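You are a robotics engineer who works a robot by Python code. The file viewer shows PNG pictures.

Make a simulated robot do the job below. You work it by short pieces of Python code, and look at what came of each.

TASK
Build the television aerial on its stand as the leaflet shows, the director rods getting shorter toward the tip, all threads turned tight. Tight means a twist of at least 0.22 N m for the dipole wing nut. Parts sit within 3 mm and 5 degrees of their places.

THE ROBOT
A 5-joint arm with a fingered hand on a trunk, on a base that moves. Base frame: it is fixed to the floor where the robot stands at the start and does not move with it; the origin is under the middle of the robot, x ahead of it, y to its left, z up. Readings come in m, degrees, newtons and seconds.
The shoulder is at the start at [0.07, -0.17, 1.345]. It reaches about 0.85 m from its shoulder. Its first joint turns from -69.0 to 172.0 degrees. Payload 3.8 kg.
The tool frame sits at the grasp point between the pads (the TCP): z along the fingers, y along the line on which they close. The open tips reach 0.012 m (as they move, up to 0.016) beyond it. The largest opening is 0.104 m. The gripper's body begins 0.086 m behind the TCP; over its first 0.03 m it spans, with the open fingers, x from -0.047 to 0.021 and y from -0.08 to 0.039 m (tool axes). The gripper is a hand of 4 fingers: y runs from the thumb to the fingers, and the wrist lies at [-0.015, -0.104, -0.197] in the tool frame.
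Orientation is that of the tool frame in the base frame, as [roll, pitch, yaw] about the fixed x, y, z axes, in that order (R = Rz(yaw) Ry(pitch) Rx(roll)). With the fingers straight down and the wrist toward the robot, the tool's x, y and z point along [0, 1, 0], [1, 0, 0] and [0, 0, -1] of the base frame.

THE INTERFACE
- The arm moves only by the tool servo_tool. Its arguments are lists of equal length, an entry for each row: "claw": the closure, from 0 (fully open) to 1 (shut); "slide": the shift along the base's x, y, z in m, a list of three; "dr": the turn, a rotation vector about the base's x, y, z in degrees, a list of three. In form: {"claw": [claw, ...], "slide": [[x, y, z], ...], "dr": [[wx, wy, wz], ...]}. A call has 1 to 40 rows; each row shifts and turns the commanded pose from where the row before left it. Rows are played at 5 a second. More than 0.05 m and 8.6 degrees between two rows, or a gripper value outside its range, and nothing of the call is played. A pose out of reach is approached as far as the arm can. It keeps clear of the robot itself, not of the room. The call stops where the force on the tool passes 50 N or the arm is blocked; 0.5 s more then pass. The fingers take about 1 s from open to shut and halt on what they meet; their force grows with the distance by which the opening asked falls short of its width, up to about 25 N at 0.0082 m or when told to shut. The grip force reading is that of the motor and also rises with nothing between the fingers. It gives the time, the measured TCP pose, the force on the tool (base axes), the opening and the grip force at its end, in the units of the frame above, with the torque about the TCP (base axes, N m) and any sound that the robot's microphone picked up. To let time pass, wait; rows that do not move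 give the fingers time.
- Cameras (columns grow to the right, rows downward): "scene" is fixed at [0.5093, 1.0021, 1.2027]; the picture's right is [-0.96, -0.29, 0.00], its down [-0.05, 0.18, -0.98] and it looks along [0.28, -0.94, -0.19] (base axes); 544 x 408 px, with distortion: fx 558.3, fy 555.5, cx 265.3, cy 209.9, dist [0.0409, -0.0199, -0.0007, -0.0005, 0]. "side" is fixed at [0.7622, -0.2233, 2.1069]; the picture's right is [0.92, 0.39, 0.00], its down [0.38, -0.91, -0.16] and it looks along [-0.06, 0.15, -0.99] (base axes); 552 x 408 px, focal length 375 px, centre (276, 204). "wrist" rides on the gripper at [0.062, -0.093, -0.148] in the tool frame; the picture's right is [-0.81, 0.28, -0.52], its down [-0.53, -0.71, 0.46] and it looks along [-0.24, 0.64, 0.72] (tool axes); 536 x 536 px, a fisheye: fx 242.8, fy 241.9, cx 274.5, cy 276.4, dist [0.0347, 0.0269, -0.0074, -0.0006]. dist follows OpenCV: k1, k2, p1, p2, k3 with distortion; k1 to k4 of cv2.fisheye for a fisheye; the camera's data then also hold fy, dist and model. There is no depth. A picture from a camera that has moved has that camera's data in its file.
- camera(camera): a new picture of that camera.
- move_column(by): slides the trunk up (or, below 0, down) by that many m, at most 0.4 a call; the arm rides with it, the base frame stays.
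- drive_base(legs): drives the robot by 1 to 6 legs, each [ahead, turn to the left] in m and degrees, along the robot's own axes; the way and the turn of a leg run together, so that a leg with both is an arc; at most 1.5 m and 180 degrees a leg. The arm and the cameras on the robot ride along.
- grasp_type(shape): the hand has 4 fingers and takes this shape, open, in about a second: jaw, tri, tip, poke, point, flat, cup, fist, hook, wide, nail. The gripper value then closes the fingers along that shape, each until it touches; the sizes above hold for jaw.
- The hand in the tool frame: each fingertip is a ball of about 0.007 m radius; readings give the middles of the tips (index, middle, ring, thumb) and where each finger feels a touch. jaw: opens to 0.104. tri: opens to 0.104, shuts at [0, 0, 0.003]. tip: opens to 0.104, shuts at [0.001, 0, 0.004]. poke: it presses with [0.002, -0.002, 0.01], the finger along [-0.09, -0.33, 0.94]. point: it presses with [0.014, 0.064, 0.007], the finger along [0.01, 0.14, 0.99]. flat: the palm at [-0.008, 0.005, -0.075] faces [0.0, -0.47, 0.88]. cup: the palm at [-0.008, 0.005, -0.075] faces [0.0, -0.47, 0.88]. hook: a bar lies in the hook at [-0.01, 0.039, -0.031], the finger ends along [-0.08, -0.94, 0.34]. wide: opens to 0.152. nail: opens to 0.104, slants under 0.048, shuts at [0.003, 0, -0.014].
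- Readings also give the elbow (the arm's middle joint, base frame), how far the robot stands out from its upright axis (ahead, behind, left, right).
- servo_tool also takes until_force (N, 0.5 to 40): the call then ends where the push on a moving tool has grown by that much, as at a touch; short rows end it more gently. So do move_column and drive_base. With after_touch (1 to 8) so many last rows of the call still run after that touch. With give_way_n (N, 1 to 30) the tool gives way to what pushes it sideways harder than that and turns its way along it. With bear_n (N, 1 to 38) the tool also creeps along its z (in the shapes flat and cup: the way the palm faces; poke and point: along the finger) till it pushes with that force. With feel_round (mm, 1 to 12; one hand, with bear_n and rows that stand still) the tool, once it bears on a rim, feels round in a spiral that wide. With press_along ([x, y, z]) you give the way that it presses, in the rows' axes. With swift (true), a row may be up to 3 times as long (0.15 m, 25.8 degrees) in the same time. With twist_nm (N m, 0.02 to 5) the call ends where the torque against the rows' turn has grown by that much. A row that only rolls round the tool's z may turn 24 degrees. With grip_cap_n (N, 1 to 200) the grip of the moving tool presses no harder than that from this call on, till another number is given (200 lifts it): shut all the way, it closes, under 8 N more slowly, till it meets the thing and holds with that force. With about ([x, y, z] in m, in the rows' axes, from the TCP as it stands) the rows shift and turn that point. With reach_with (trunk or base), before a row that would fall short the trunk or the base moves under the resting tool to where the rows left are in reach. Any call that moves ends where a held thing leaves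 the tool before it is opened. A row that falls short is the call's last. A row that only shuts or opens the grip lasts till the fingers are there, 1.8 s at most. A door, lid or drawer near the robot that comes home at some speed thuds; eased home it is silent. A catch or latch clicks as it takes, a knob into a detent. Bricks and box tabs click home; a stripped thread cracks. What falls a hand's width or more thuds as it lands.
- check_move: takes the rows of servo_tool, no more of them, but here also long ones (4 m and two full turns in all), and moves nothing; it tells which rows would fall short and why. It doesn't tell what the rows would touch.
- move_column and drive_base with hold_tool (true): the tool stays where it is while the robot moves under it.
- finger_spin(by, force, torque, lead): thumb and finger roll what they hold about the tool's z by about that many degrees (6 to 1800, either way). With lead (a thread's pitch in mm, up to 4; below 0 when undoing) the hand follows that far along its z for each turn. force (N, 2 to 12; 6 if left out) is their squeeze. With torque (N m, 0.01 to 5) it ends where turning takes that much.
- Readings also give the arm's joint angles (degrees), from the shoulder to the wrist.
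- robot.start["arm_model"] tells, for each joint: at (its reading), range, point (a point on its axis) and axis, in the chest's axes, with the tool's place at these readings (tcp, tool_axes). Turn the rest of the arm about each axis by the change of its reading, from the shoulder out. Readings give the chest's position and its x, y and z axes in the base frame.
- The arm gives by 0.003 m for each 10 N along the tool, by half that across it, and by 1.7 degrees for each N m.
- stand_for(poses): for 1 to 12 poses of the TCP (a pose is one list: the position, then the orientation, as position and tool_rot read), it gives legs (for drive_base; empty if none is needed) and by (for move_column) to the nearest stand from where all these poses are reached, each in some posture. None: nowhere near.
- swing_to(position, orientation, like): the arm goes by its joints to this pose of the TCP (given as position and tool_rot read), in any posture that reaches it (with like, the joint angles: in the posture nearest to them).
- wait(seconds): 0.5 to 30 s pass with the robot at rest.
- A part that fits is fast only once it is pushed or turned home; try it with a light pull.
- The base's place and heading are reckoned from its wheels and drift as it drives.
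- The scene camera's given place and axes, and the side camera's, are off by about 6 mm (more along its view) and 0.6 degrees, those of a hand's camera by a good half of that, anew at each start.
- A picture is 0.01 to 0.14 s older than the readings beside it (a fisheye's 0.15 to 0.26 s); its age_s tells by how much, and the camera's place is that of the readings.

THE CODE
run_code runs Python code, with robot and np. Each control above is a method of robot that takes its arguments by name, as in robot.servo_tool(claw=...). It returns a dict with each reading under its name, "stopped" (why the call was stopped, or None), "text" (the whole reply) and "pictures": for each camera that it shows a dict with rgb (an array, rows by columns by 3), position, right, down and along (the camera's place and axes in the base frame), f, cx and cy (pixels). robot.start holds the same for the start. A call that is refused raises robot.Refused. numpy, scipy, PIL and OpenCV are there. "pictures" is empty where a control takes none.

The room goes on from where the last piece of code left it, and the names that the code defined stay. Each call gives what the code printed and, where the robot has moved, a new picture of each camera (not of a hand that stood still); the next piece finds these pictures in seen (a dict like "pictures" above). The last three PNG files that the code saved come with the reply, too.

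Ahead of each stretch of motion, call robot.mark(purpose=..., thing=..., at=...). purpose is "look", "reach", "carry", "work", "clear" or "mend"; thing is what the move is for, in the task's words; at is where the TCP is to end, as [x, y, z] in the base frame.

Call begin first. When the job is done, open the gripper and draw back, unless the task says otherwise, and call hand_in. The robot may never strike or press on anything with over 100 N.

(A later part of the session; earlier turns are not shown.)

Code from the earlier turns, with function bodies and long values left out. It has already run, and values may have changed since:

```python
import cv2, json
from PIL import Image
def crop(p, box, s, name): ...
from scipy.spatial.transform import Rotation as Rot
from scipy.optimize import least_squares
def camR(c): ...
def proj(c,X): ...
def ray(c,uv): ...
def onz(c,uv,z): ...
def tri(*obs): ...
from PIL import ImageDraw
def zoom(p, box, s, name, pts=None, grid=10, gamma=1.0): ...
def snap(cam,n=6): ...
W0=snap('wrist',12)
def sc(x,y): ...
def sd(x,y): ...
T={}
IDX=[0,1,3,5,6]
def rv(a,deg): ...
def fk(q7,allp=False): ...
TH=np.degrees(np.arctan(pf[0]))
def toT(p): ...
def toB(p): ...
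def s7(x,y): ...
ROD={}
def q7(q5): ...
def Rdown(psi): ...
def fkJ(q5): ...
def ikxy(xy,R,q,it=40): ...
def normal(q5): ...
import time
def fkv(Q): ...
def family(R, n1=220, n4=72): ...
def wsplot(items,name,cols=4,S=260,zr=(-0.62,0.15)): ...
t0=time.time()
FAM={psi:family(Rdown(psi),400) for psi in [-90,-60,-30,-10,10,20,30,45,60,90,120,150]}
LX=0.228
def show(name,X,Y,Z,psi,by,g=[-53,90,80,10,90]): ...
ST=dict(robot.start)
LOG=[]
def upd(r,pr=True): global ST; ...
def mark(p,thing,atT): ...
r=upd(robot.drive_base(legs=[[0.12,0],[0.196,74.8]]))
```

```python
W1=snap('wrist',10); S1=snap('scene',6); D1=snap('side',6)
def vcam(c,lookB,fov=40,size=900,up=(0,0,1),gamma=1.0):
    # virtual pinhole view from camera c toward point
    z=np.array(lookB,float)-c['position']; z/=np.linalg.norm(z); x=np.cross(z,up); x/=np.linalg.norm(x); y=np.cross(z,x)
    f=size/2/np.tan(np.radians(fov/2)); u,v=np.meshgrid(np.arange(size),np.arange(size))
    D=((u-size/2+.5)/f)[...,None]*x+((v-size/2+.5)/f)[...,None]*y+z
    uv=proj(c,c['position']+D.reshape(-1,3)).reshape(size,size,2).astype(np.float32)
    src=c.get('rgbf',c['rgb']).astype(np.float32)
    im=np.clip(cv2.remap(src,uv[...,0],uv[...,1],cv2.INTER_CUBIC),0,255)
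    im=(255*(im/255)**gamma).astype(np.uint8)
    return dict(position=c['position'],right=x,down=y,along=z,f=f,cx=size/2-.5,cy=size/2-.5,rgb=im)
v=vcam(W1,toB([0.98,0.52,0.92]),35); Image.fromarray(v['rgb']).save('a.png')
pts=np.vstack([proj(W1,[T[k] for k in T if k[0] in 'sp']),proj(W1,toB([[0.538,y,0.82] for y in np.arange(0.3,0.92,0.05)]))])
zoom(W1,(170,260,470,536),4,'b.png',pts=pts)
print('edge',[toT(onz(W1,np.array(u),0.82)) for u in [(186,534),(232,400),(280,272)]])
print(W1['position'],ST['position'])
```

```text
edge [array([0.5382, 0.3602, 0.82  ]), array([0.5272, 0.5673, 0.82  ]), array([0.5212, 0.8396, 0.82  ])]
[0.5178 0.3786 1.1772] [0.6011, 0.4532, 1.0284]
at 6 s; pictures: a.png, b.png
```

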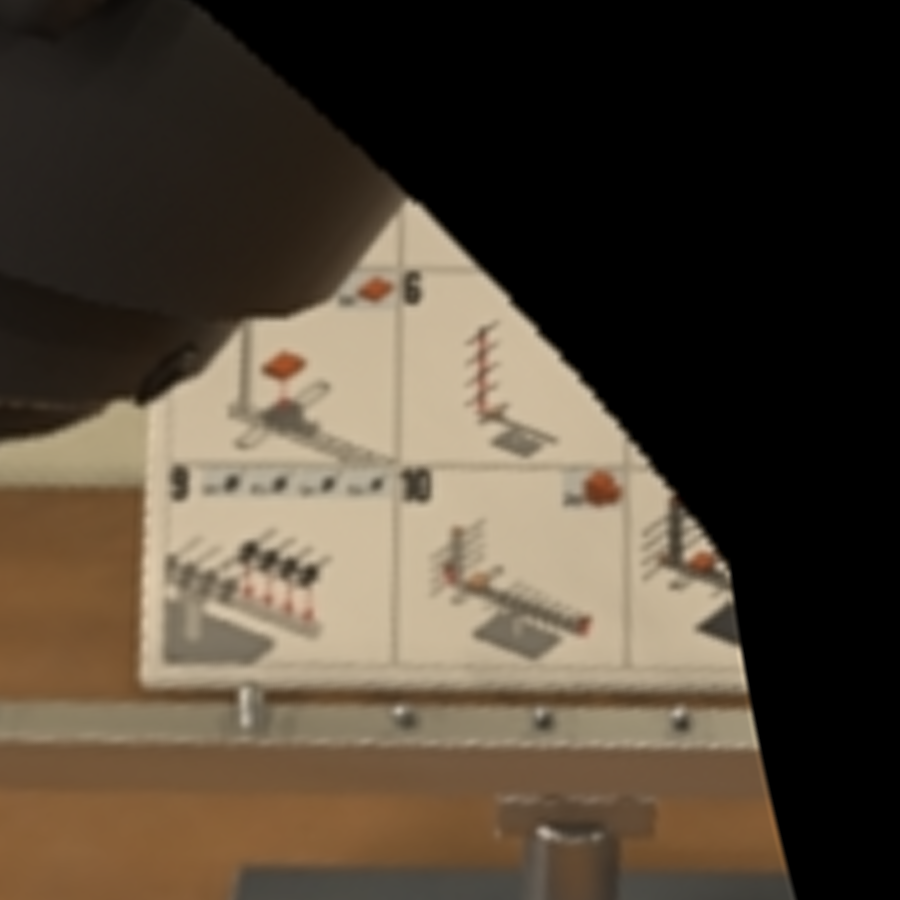

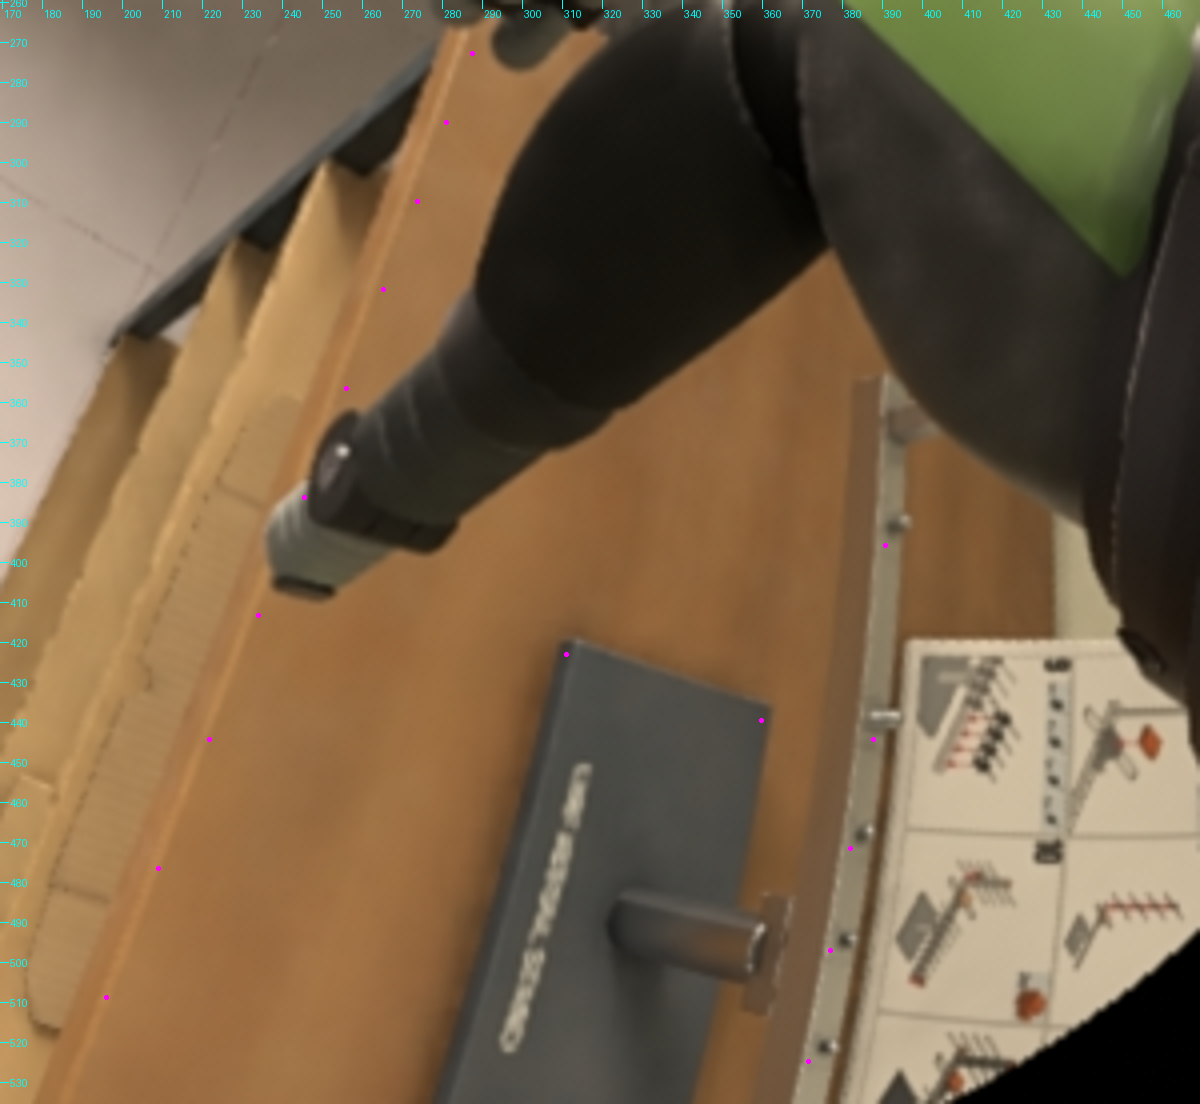

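```python
def camT(c):  # camera in table frame
    d=dict(c)
    for k in ('position','right','down','along'): d[k]=toT(c[k])
    return d
def moved(c,dx,ctr):
    # apply base correction dx=(x,y,z,yaw deg) about ctr
    R=rv([0,0,1],dx[3]) if abs(dx[3])>0 else np.eye(3); d=dict(c)
    d['position']=R@(c['position']-ctr)+ctr+dx[:3]
    for k in ('right','down','along'): d[k]=R@c[k]
    return d
def z4(x,y): return np.array((170+x/4-.5,260+y/4-.5))
obs=[('standA',z4(572,640)),('standB',z4(771,707)),('stud1',z4(898,523)),('stud2',z4(885,717)),('p1',z4(864,831)),('p2',z4(846,940)),('p3',z4(826,1046))]
edge=[z4(462,30),z4(402,188),z4(335,370),z4(200,740),z4(155,860),z4(75,1060)]
c1=camT(W1); ctr=toT(ST['chest position'])*[1,1,0]
def res(x):
    c=moved(c1,x,ctr); r=[proj(c,toT(T[k]))[0]-u for k,u in obs]
    return np.concatenate(r)
s=least_squares(res,np.zeros(4)+1e-6); print(s.x,np.round(s.fun,1))
c=moved(c1,s.x,ctr); print([onz(c,u,0.82) for u in edge])
print(ctr, 75.95+TH)
```

```text
[ 0.0006 -0.0007 -0.0082 -0.6349] [ 0.3 -0.5 -0.3 -0.5 -0.5  0.1  0.4  0.9  0.2  0.1  0.1 -1.  -0.2  0.7]
[array([0.5326, 0.848 , 0.82  ]), array([0.5324, 0.742 , 0.82  ]), array([0.5333, 0.6474, 0.82  ]), array([0.5358, 0.4946, 0.82  ]), array([0.5363, 0.4494, 0.82  ]), array([0.5358, 0.3736, 0.82  ])]
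[0.2301 0.1767 0.    ] 91.0924697919757
at 6 s; pictures: none, as the robot has not moved
```

```python
mark('reach','dipole',[0.926,-0.295,0.95])
r=upd(robot.drive_base(legs=[[-0.485,-0.8]])); print(r['text'])
print(toT(ST['chest position']))
```

```text
t 8.6 stop: None | T [0.4692 0.0968 1.0274] rot [-179.9, 0.1, 165.6] F [0.4, 0.7, -0.3] tq [0.0, -0.02, 0.02] gap 0.1018 gf 0.1
clock: 8.6
position: [0.4782, -0.0291, 1.0274]
tool_rot: [-179.9, 0.1, 165.6]
contact_force: [0.4, 0.7, -0.3]
ft_torque: [0.0, -0.02, 0.02]
finger_gap: 0.1018
gripper_force: 0.1
shape: tri
fingertips: [[0.0079, 0.0573, 0.0032], [-0.0094, 0.059, 0.0038], [-0.0247, -0.0073, -0.0551], [0.0007, -0.0604, 0.0015]]
joint angles: [-53.0, 144.5, 0.0, 138.9, 0.0, -48.9, 144.5]
elbow: [0.5758, -0.1636, 1.4893]
trunk travel left (down, up): [-0.797, 0.143]
robot x, y, heading: [0.1428, -0.3692, 75.8]
stands out: [0.49, 0.272, 0.309, 0.443]
chest position: [0.1452, -0.368, 1.3443]
chest axes: [[0.2488, 0.9686, -0.0014], [-0.9686, 0.2488, 0.0003], [0.0007, 0.0012, 1.0]]
[ 0.2363 -0.3173  1.3443]
at 9 s; pictures: scene, wrist, side
```

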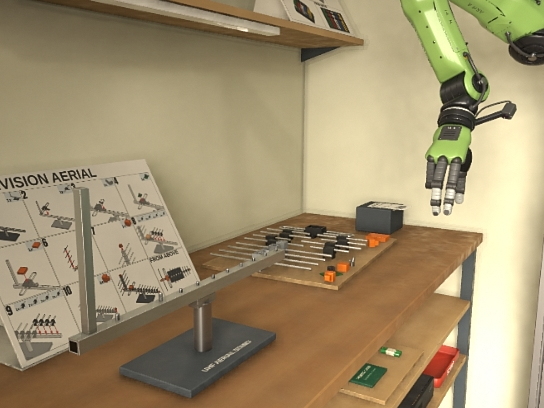

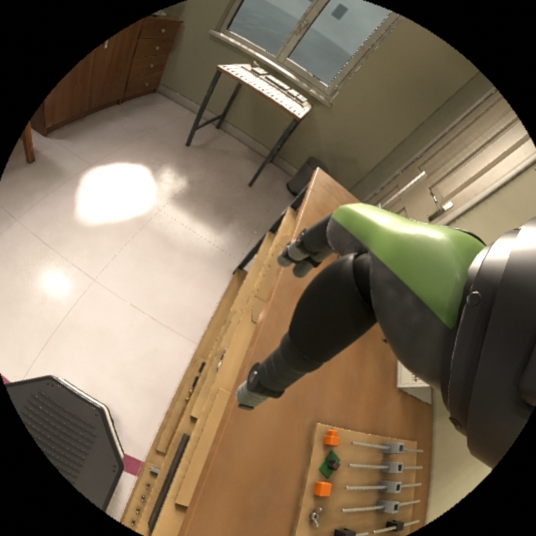

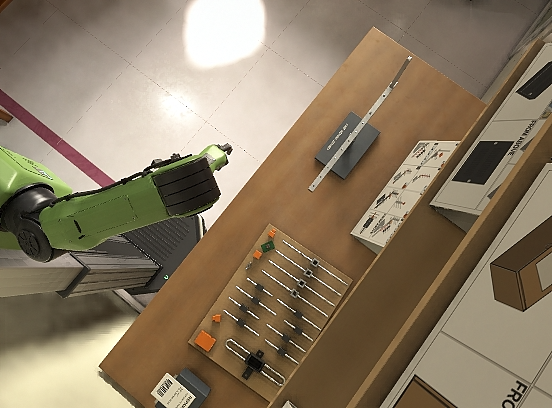

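```python
def curq(): return np.array(ST['joint angles'])[IDX]
def chest():
    return np.array(ST['chest position']), np.array(ST['chest axes']).T
def heading():  # chest heading in table frame
    R=chest()[1]; return np.degrees(np.arctan2(R[1,0],R[0,0]))+TH
def rows_from_q(qs):
    Rc=chest()[1]; Rc=rv([0,0,1],np.degrees(np.arctan2(Rc[1,0],Rc[0,0])))
    p,R=fkv(np.array(qs)); sl=np.diff(p,axis=0)@Rc.T
    dr=[Rc@np.degrees(Rot.from_matrix(R[i+1]@R[i].T).as_rotvec()) for i in range(len(p)-1)]
    return sl,np.array(dr)
def ease(n):
    if n<=3: return np.linspace(0,1,n+1)
    w=np.minimum(np.minimum(np.arange(n)+1,n-np.arange(n))/2.5,1); return np.r_[0,np.cumsum(w)/w.sum()]
def resample(qs,step=0.04,rstep=7,nmin=1):
    qs=np.array(qs); p,R=fkv(qs)
    d=np.linalg.norm(np.diff(p,axis=0),axis=1)/step
    a=np.array([np.degrees(Rot.from_matrix(R[i+1]@R[i].T).magnitude()) for i in range(len(p)-1)])/rstep
    s=np.r_[0,np.cumsum(np.maximum(d,a)+1e-9)]
    n=max(nmin,1)
    while np.diff(ease(n)).max()*s[-1]>1: n+=1
    t=ease(n)*s[-1]
    return np.stack([np.interp(t,s,qs[:,j]) for j in range(5)],1)
CLAW=0.0
def play(qs,claw=None,check=True,**kw):
    global CLAW
    sl,dr=rows_from_q(qs); n=len(sl)
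    cl=np.linspace(CLAW,CLAW if claw is None else claw,n+1)[1:]
    a=dict(claw=[float(x) for x in cl],slide=sl.tolist(),dr=dr.tolist())
    if check:
        c=robot.check_move(**a)
        if c['would fall short'] if 'would fall short' in c else False: print('CHECK',c['text']); return None
    r=upd(robot.servo_tool(**a,**kw)); CLAW=float(cl[-1]); return r
def col(by,**kw): return upd(robot.move_column(by=float(by),**kw))
def tcpT(): return toT(ST['position'])
def relT(X,Y):
    C,Rc=chest(); return ((toB([X,Y,C[2]])-C)@Rc)[:2]
def worldT(qs):
    C,Rc=chest(); return toT(fkv(np.atleast_2d(qs))[0]@Rc.T+C)
qa=curq(); qb,z=ikxy(relT(0.926,-0.295),Rdown(93.6-heading()),[-54,64,22,70,60]); print(qb,z,heading())
path=np.array([qa+(qb-qa)*t for t in np.linspace(0,1,41)])
print(worldT(path[::4]))
sl,dr=rows_from_q(resample(path)); print(len(sl)); c=robot.check_move(claw=[0]*len(sl),slide=sl.tolist(),dr=dr.tolist()); print(c)
VIEWS=[('W0',W0,0),('W1',W1,1),('W2',snap('wrist',6),2)]
mark('reach','dipole',[0.926,-0.295,0.94])
col(0.04)
play(resample(path[:25]),claw=0.2)
print(ST['joint angles'],path[24],worldT(path[24]))
VIEWS.append(('W3',snap('wrist',8),2))
```

```text
[-53.9487  62.324   23.9556  68.0002  60.0297] -0.4590690630875984 90.73659919171354
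[[ 0.4697  0.0978  1.0274]
 [ 0.5164  0.1336  1.0107]
 [ 0.5744  0.1574  0.9969]
 [ 0.6411  0.1647  0.9842]
 [ 0.7121  0.1526  0.971 ]
 [ 0.782   0.1193  0.9565]
 [ 0.8449  0.0652  0.9405]
 [ 0.8949 -0.0079  0.9237]
 [ 0.9272 -0.096   0.9075]
 [ 0.9381 -0.194   0.8938]
 [ 0.9259 -0.2956  0.885 ]]
23
{'stopped': None, 'text': 'every row is in reach\nfingertips at the last pose, as now bent (base frame): [[0.819, -0.47, 0.883], [0.837, -0.473, 0.882], [0.839, -0.541, 0.941], [0.804, -0.588, 0.884]]', 'every row is in reach': '', 'fingertips at the last pose, as now bent (base frame)': [[0.819, -0.47, 0.883], [0.837, -0.473, 0.882], [0.839, -0.541, 0.941], [0.804, -0.588, 0.884]], 'pictures': {}}
t 9.7 stop: None | T [0.4707 0.0959 1.0683] rot [-180.0, 0.1, 165.6] F [-0.2, -0.8, 0.5] tq [0.01, 0.0, -0.03] gap 0.1018 gf 0.1
t 12.8 stop: None | T [0.8453 0.0632 0.9812] rot [-179.4, 0.0, 167.4] F [-0.4, -1.3, 0.7] tq [-0.05, -0.04, -0.02] gap 0.0828 gf 0.0
[-53.4, 95.0, 0.0, 69.9, 0.0, 21.2, 93.5] [-53.5692  95.1944  69.9334  21.2401  93.8178] [[0.8448 0.0638 0.9824]]
at 13 s; pictures: scene, wrist, side
```

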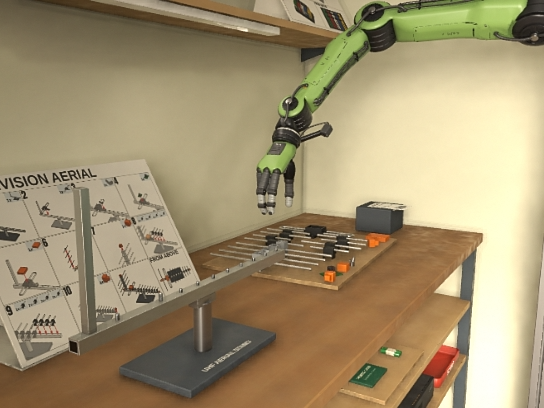

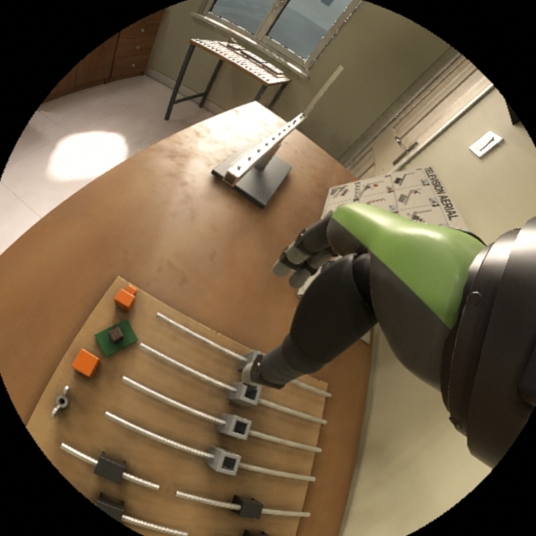

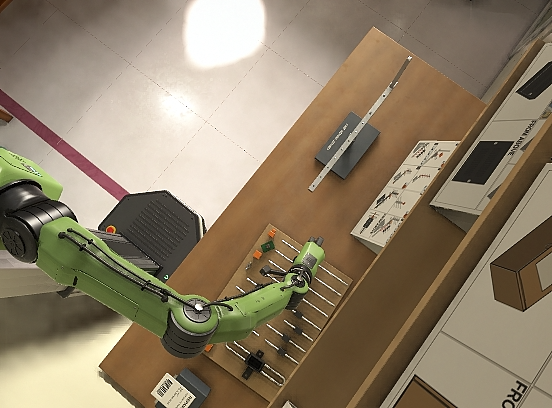

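```python
W3=VIEWS[-1][1]
zoom(W3,(30,265,210,536),5,'a.png',gamma=0.8)
def play(qs,claw=None,check=True,**kw):
    global CLAW
    sl,dr=rows_from_q(qs); n=len(sl)
    cl=np.linspace(CLAW,CLAW if claw is None else claw,n+1)[1:]
    a=dict(claw=[float(x) for x in cl],slide=sl.tolist(),dr=dr.tolist())
    if check:
        c=robot.check_move(**a)
        if 'would fall short' in c: print('CHECK',c['text']); raise RuntimeError('short')
    r=upd(robot.servo_tool(**a,**kw)); CLAW=float(cl[-1]); return r
play(resample(path[24:35]),claw=0.35)
W4=snap('wrist',8); VIEWS.append(('W4',W4,2))
zoom(W4,(30,230,330,536),4,'b.png',gamma=0.7)
```

```text
t 14.9 stop: None | T [ 0.9367 -0.1463  0.94  ] rot [-179.7, -0.1, 168.0] F [-1.0, 0.3, -0.1] tq [0.0, 0.0, -0.01] gap 0.0672 gf 0.0
at 15 s; pictures: scene, wrist, side, a.png, b.png
```

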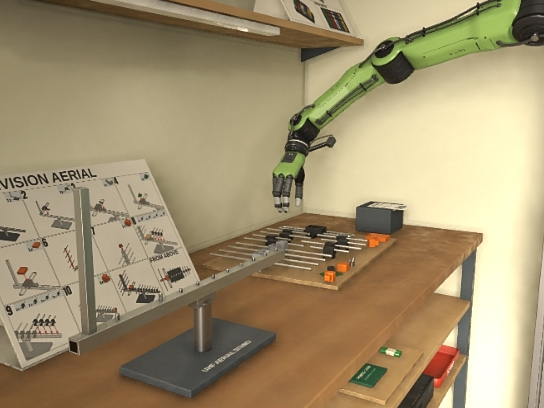

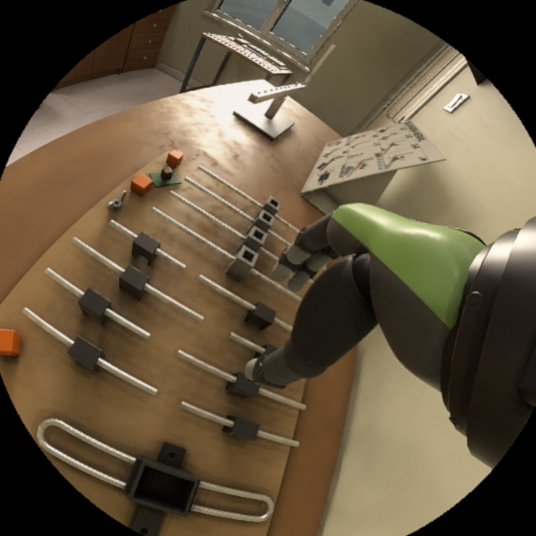

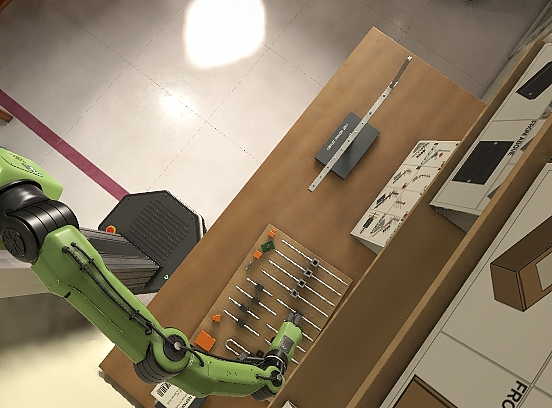

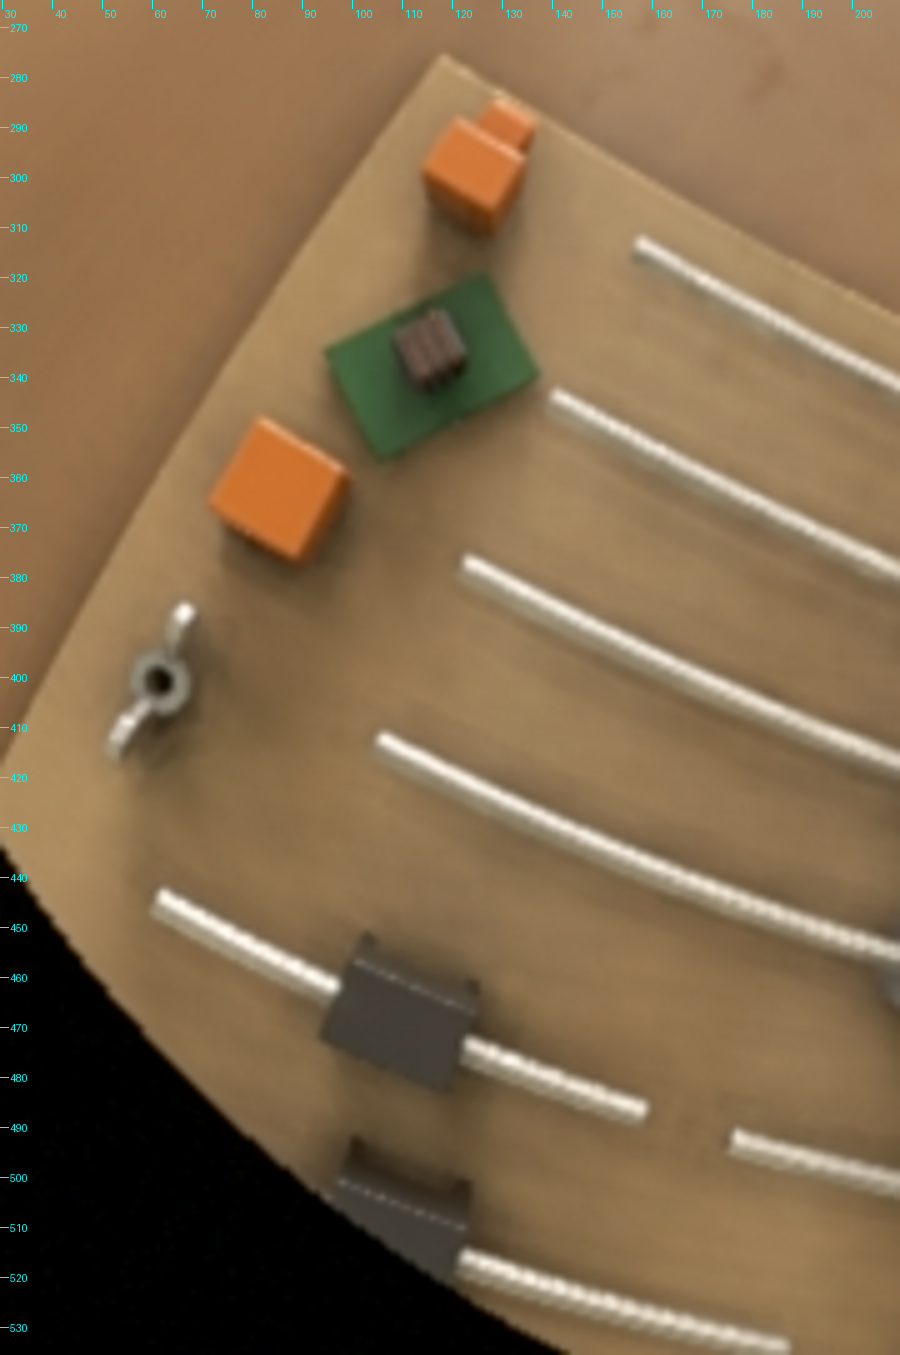

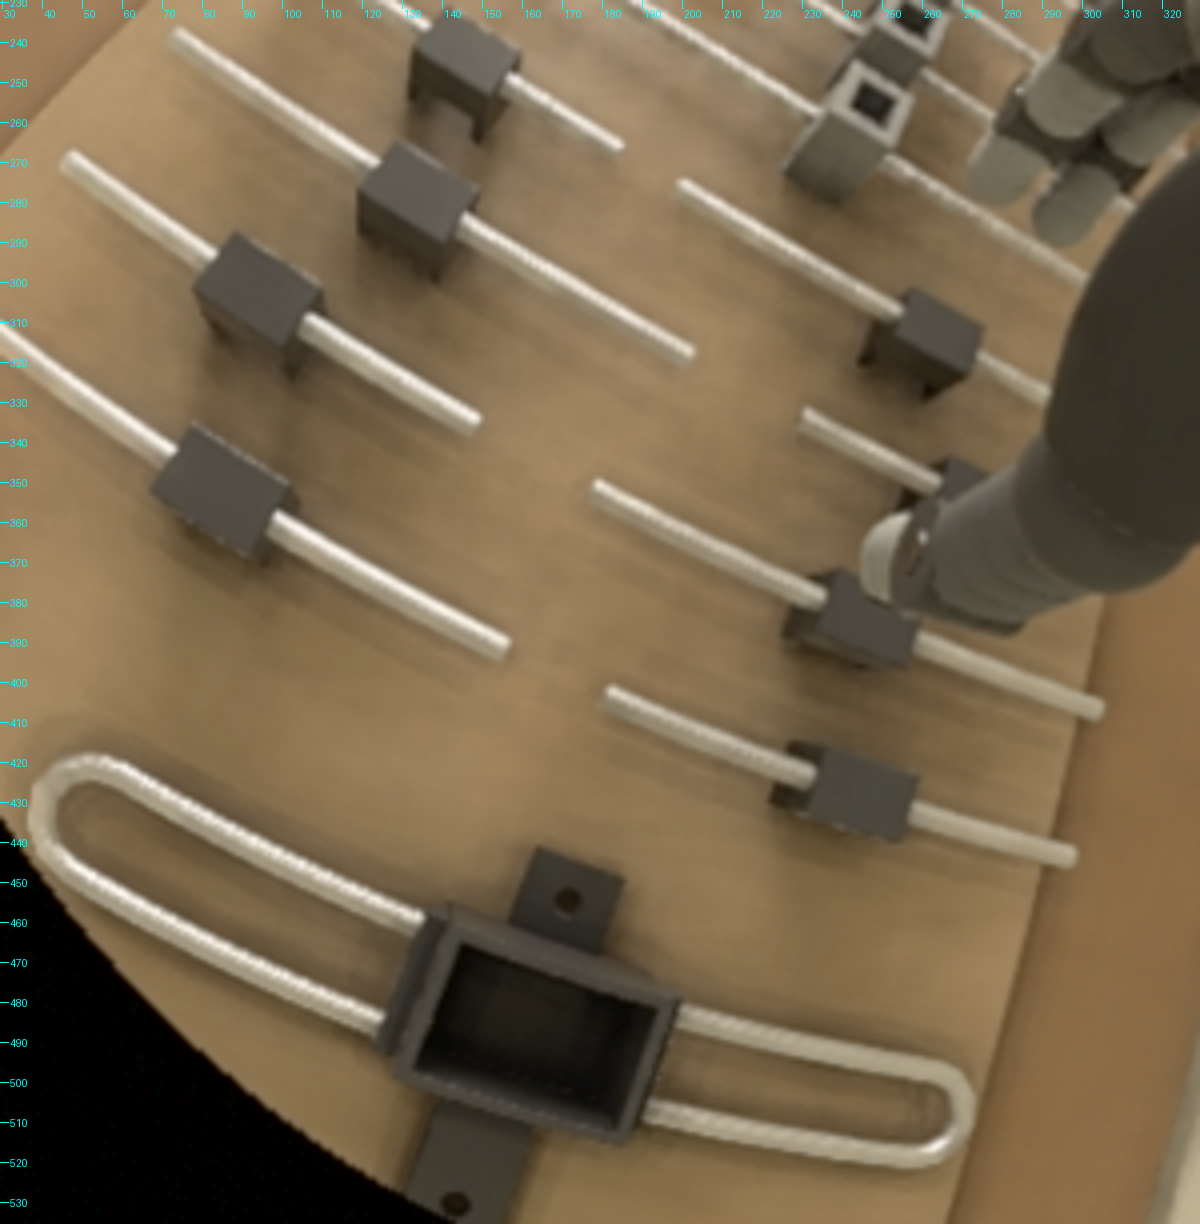

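```python
mark('reach','dipole',[0.926,-0.295,0.925])
play(resample(path[34:]),claw=0.42)
print(ST['joint angles'],ST['fingertips'])
W5=snap('wrist',8); VIEWS.append(('W5',W5,2))
zoom(W5,(100,260,340,480),5,'a.png',gamma=0.6)
zoom(W5,(0,150,300,340),4,'b.png',gamma=0.7)
```

```text
t 16.9 stop: None | T [ 0.925  -0.2969  0.9242] rot [-180.0, -0.2, 168.5] F [0.7, -0.1, -0.1] tq [0.01, -0.01, 0.02] gap 0.0607 gf 0.0
[-54.0, 62.4, 0.0, 24.2, 0.0, 68.0, 60.1] [[0.0076, 0.0369, 0.0043], [-0.0095, 0.0381, 0.0042], [-0.0254, -0.007, -0.0554], [-0.0004, -0.0384, 0.0031]]
at 17 s; pictures: scene, wrist, side, a.png, b.png
```

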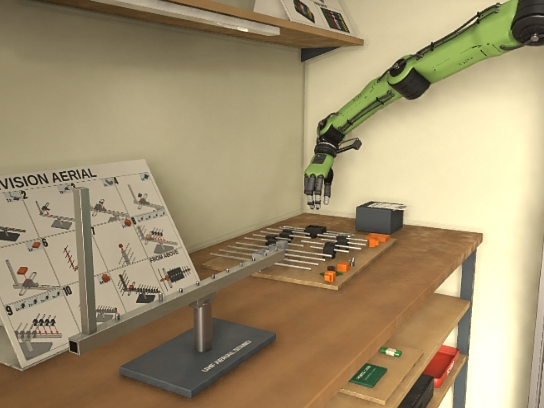

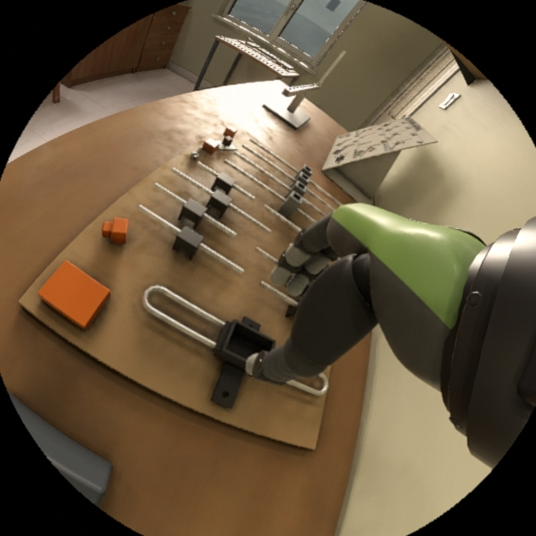

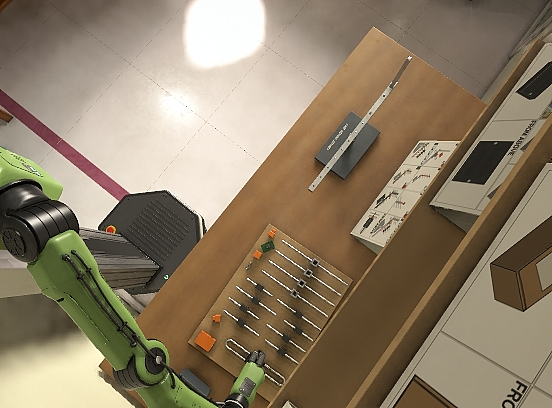

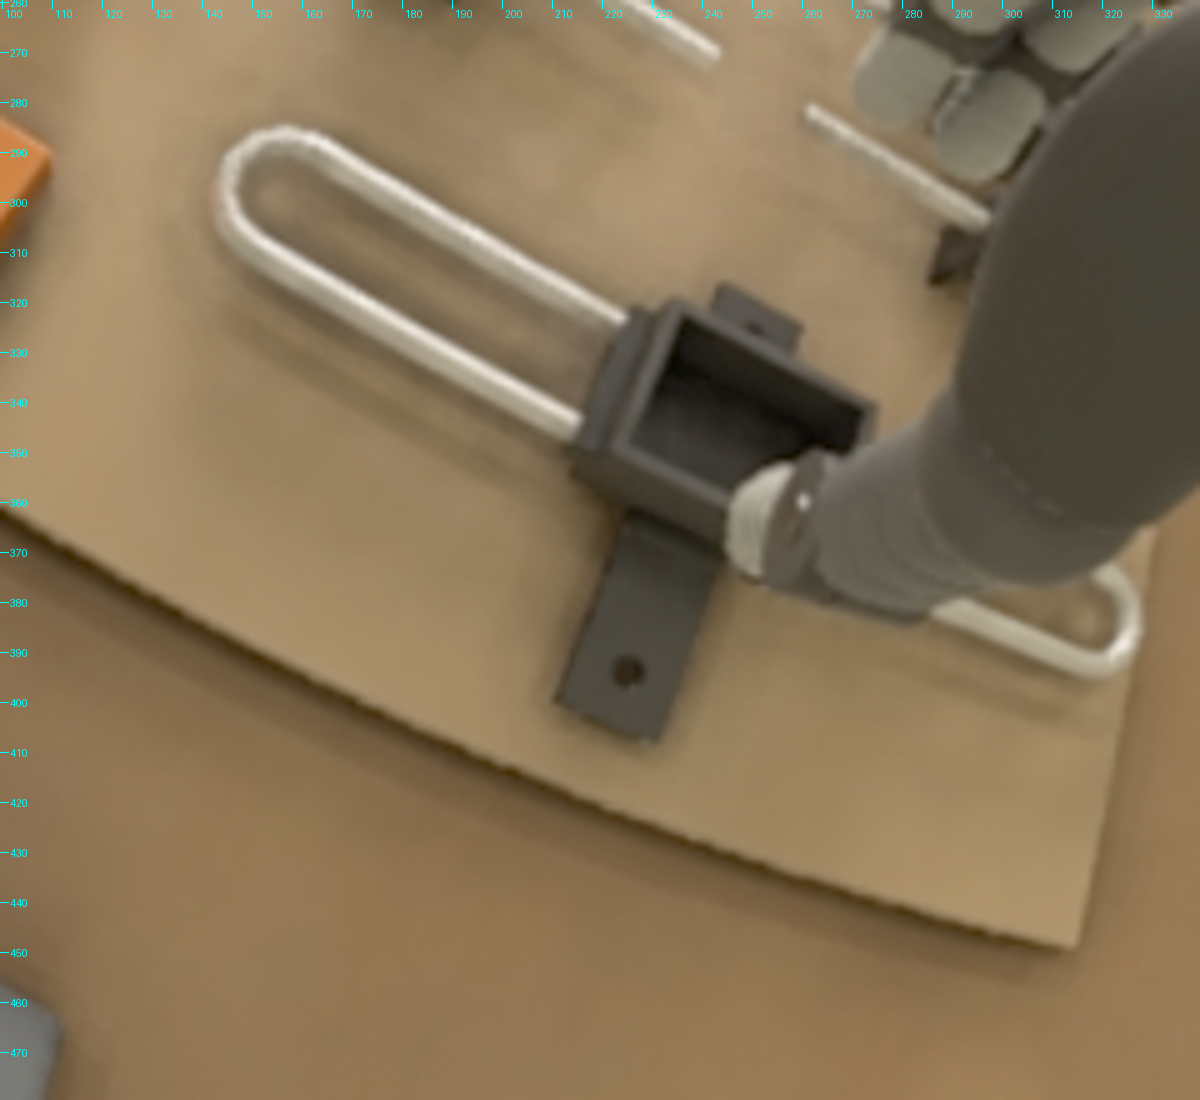

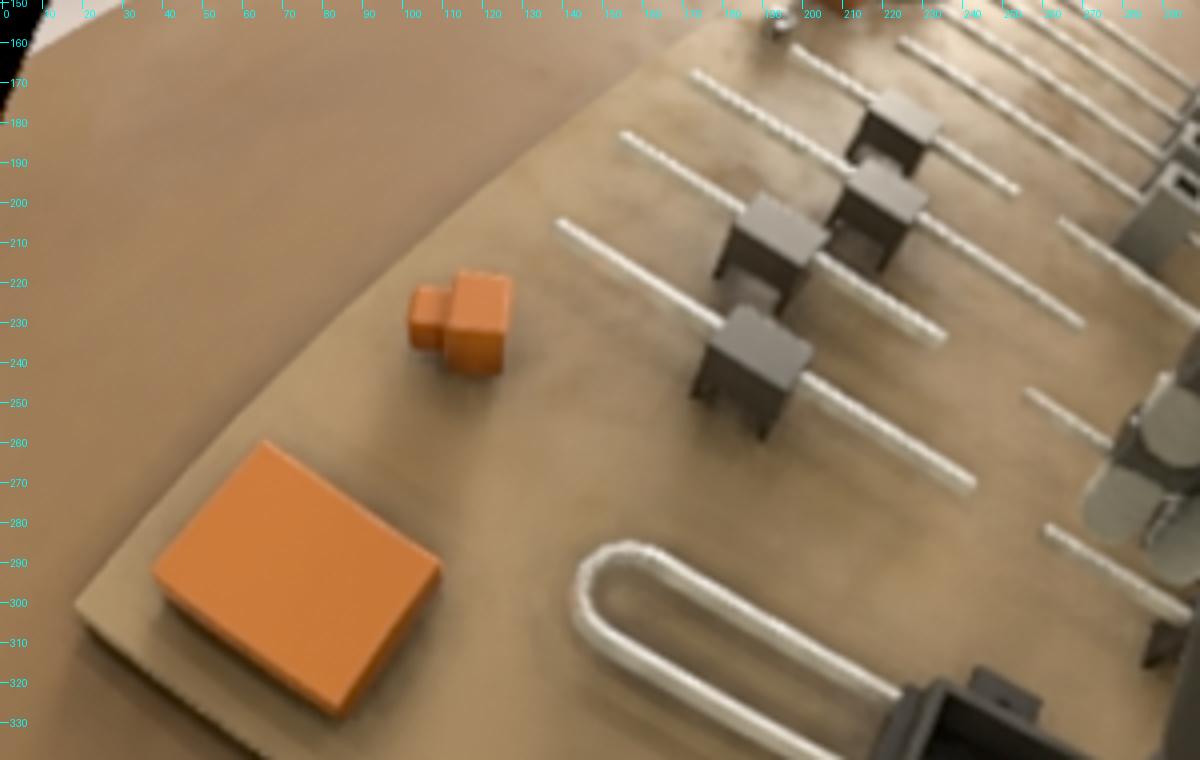

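```python
W2=VIEWS[2][1]
zoom(W3,(195,55,365,215),7,'a.png',gamma=0.9)
zoom(W3,(160,335,345,536),6,'b.png',gamma=0.8)
zoom(W4,(95,135,305,285),6,'c.png',gamma=0.8)
```

```text
at 17 s; pictures: a.png, b.png, c.png
```

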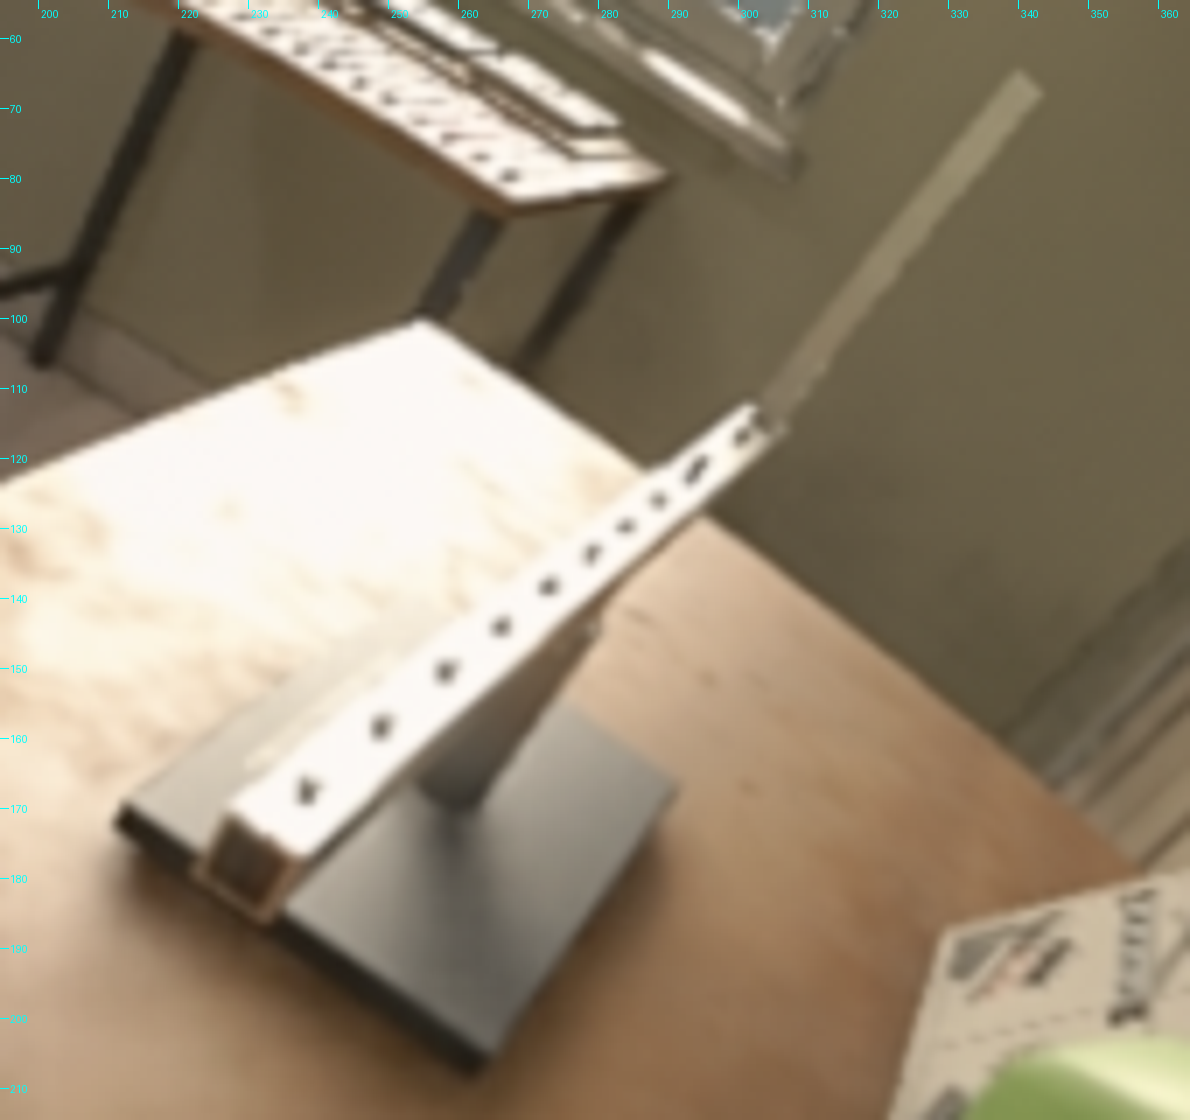

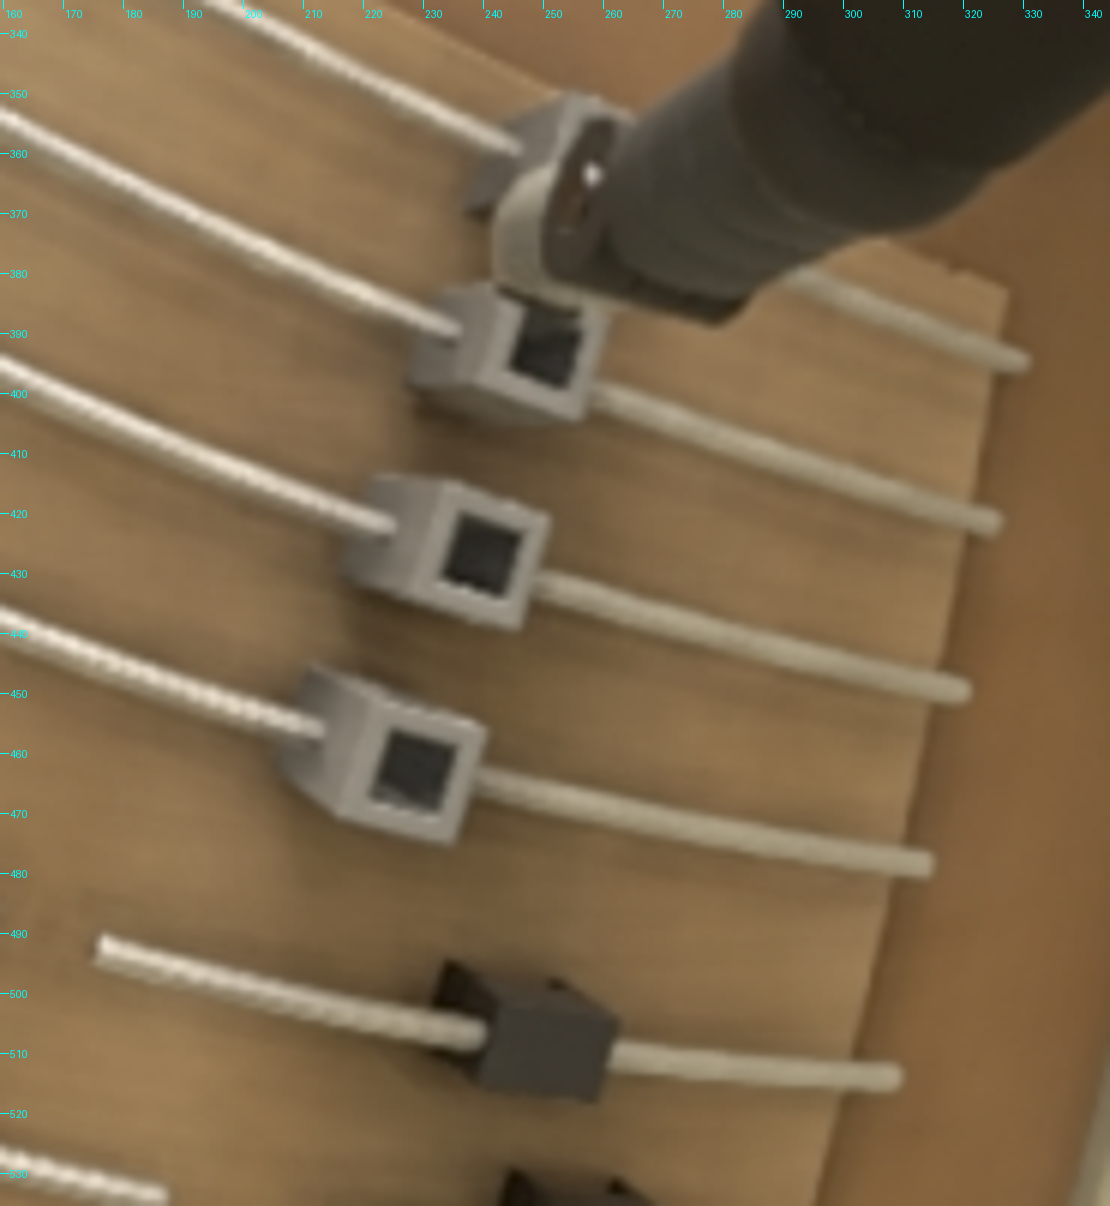

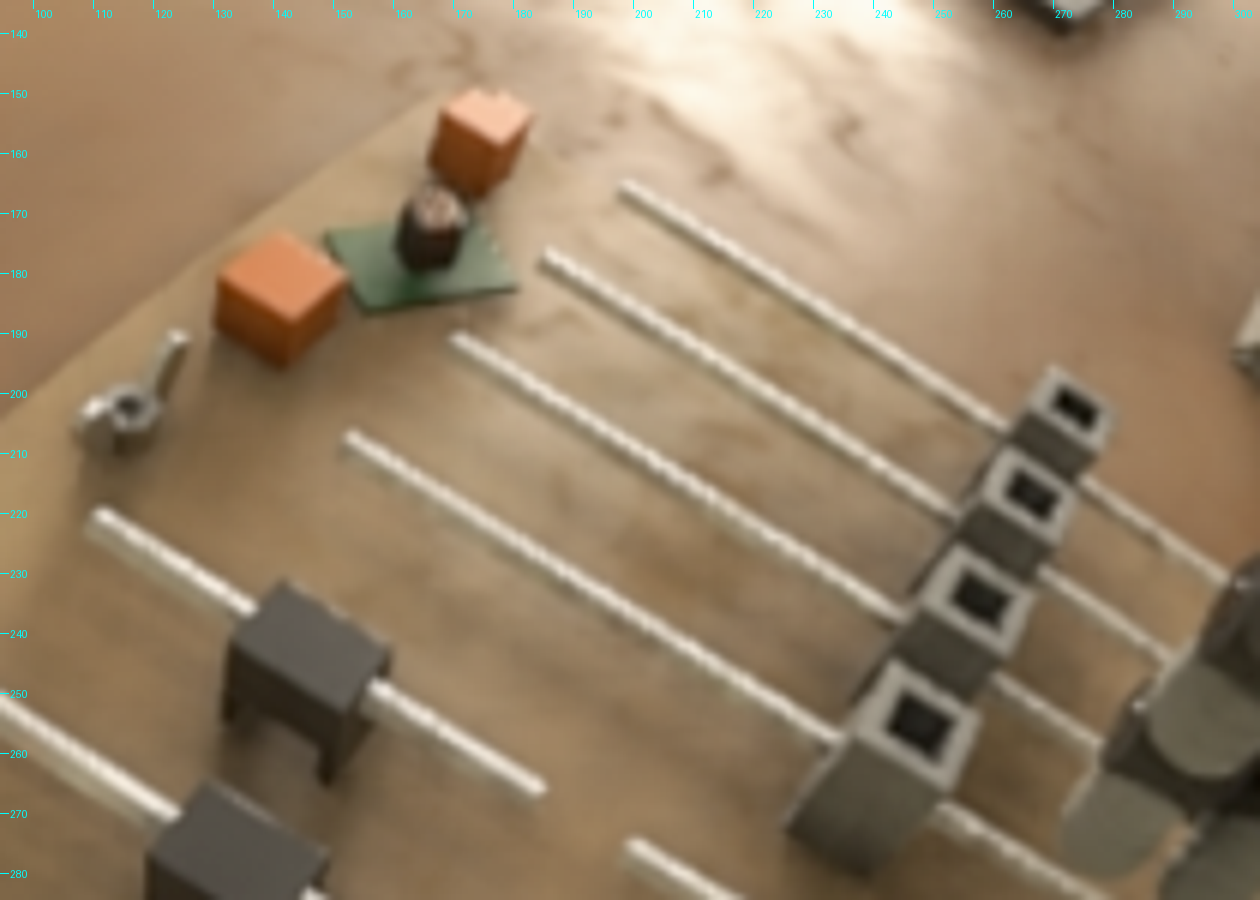

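```python
zoom(W2,(290,410,440,536),8,'a.png',gamma=0.8)
zoom(W4,(185,0,365,145),7,'b.png',gamma=0.9)
zoom(W5,(185,0,365,170),7,'c.png',gamma=0.9)
```

```text
at 17 s; pictures: a.png, b.png, c.png
```

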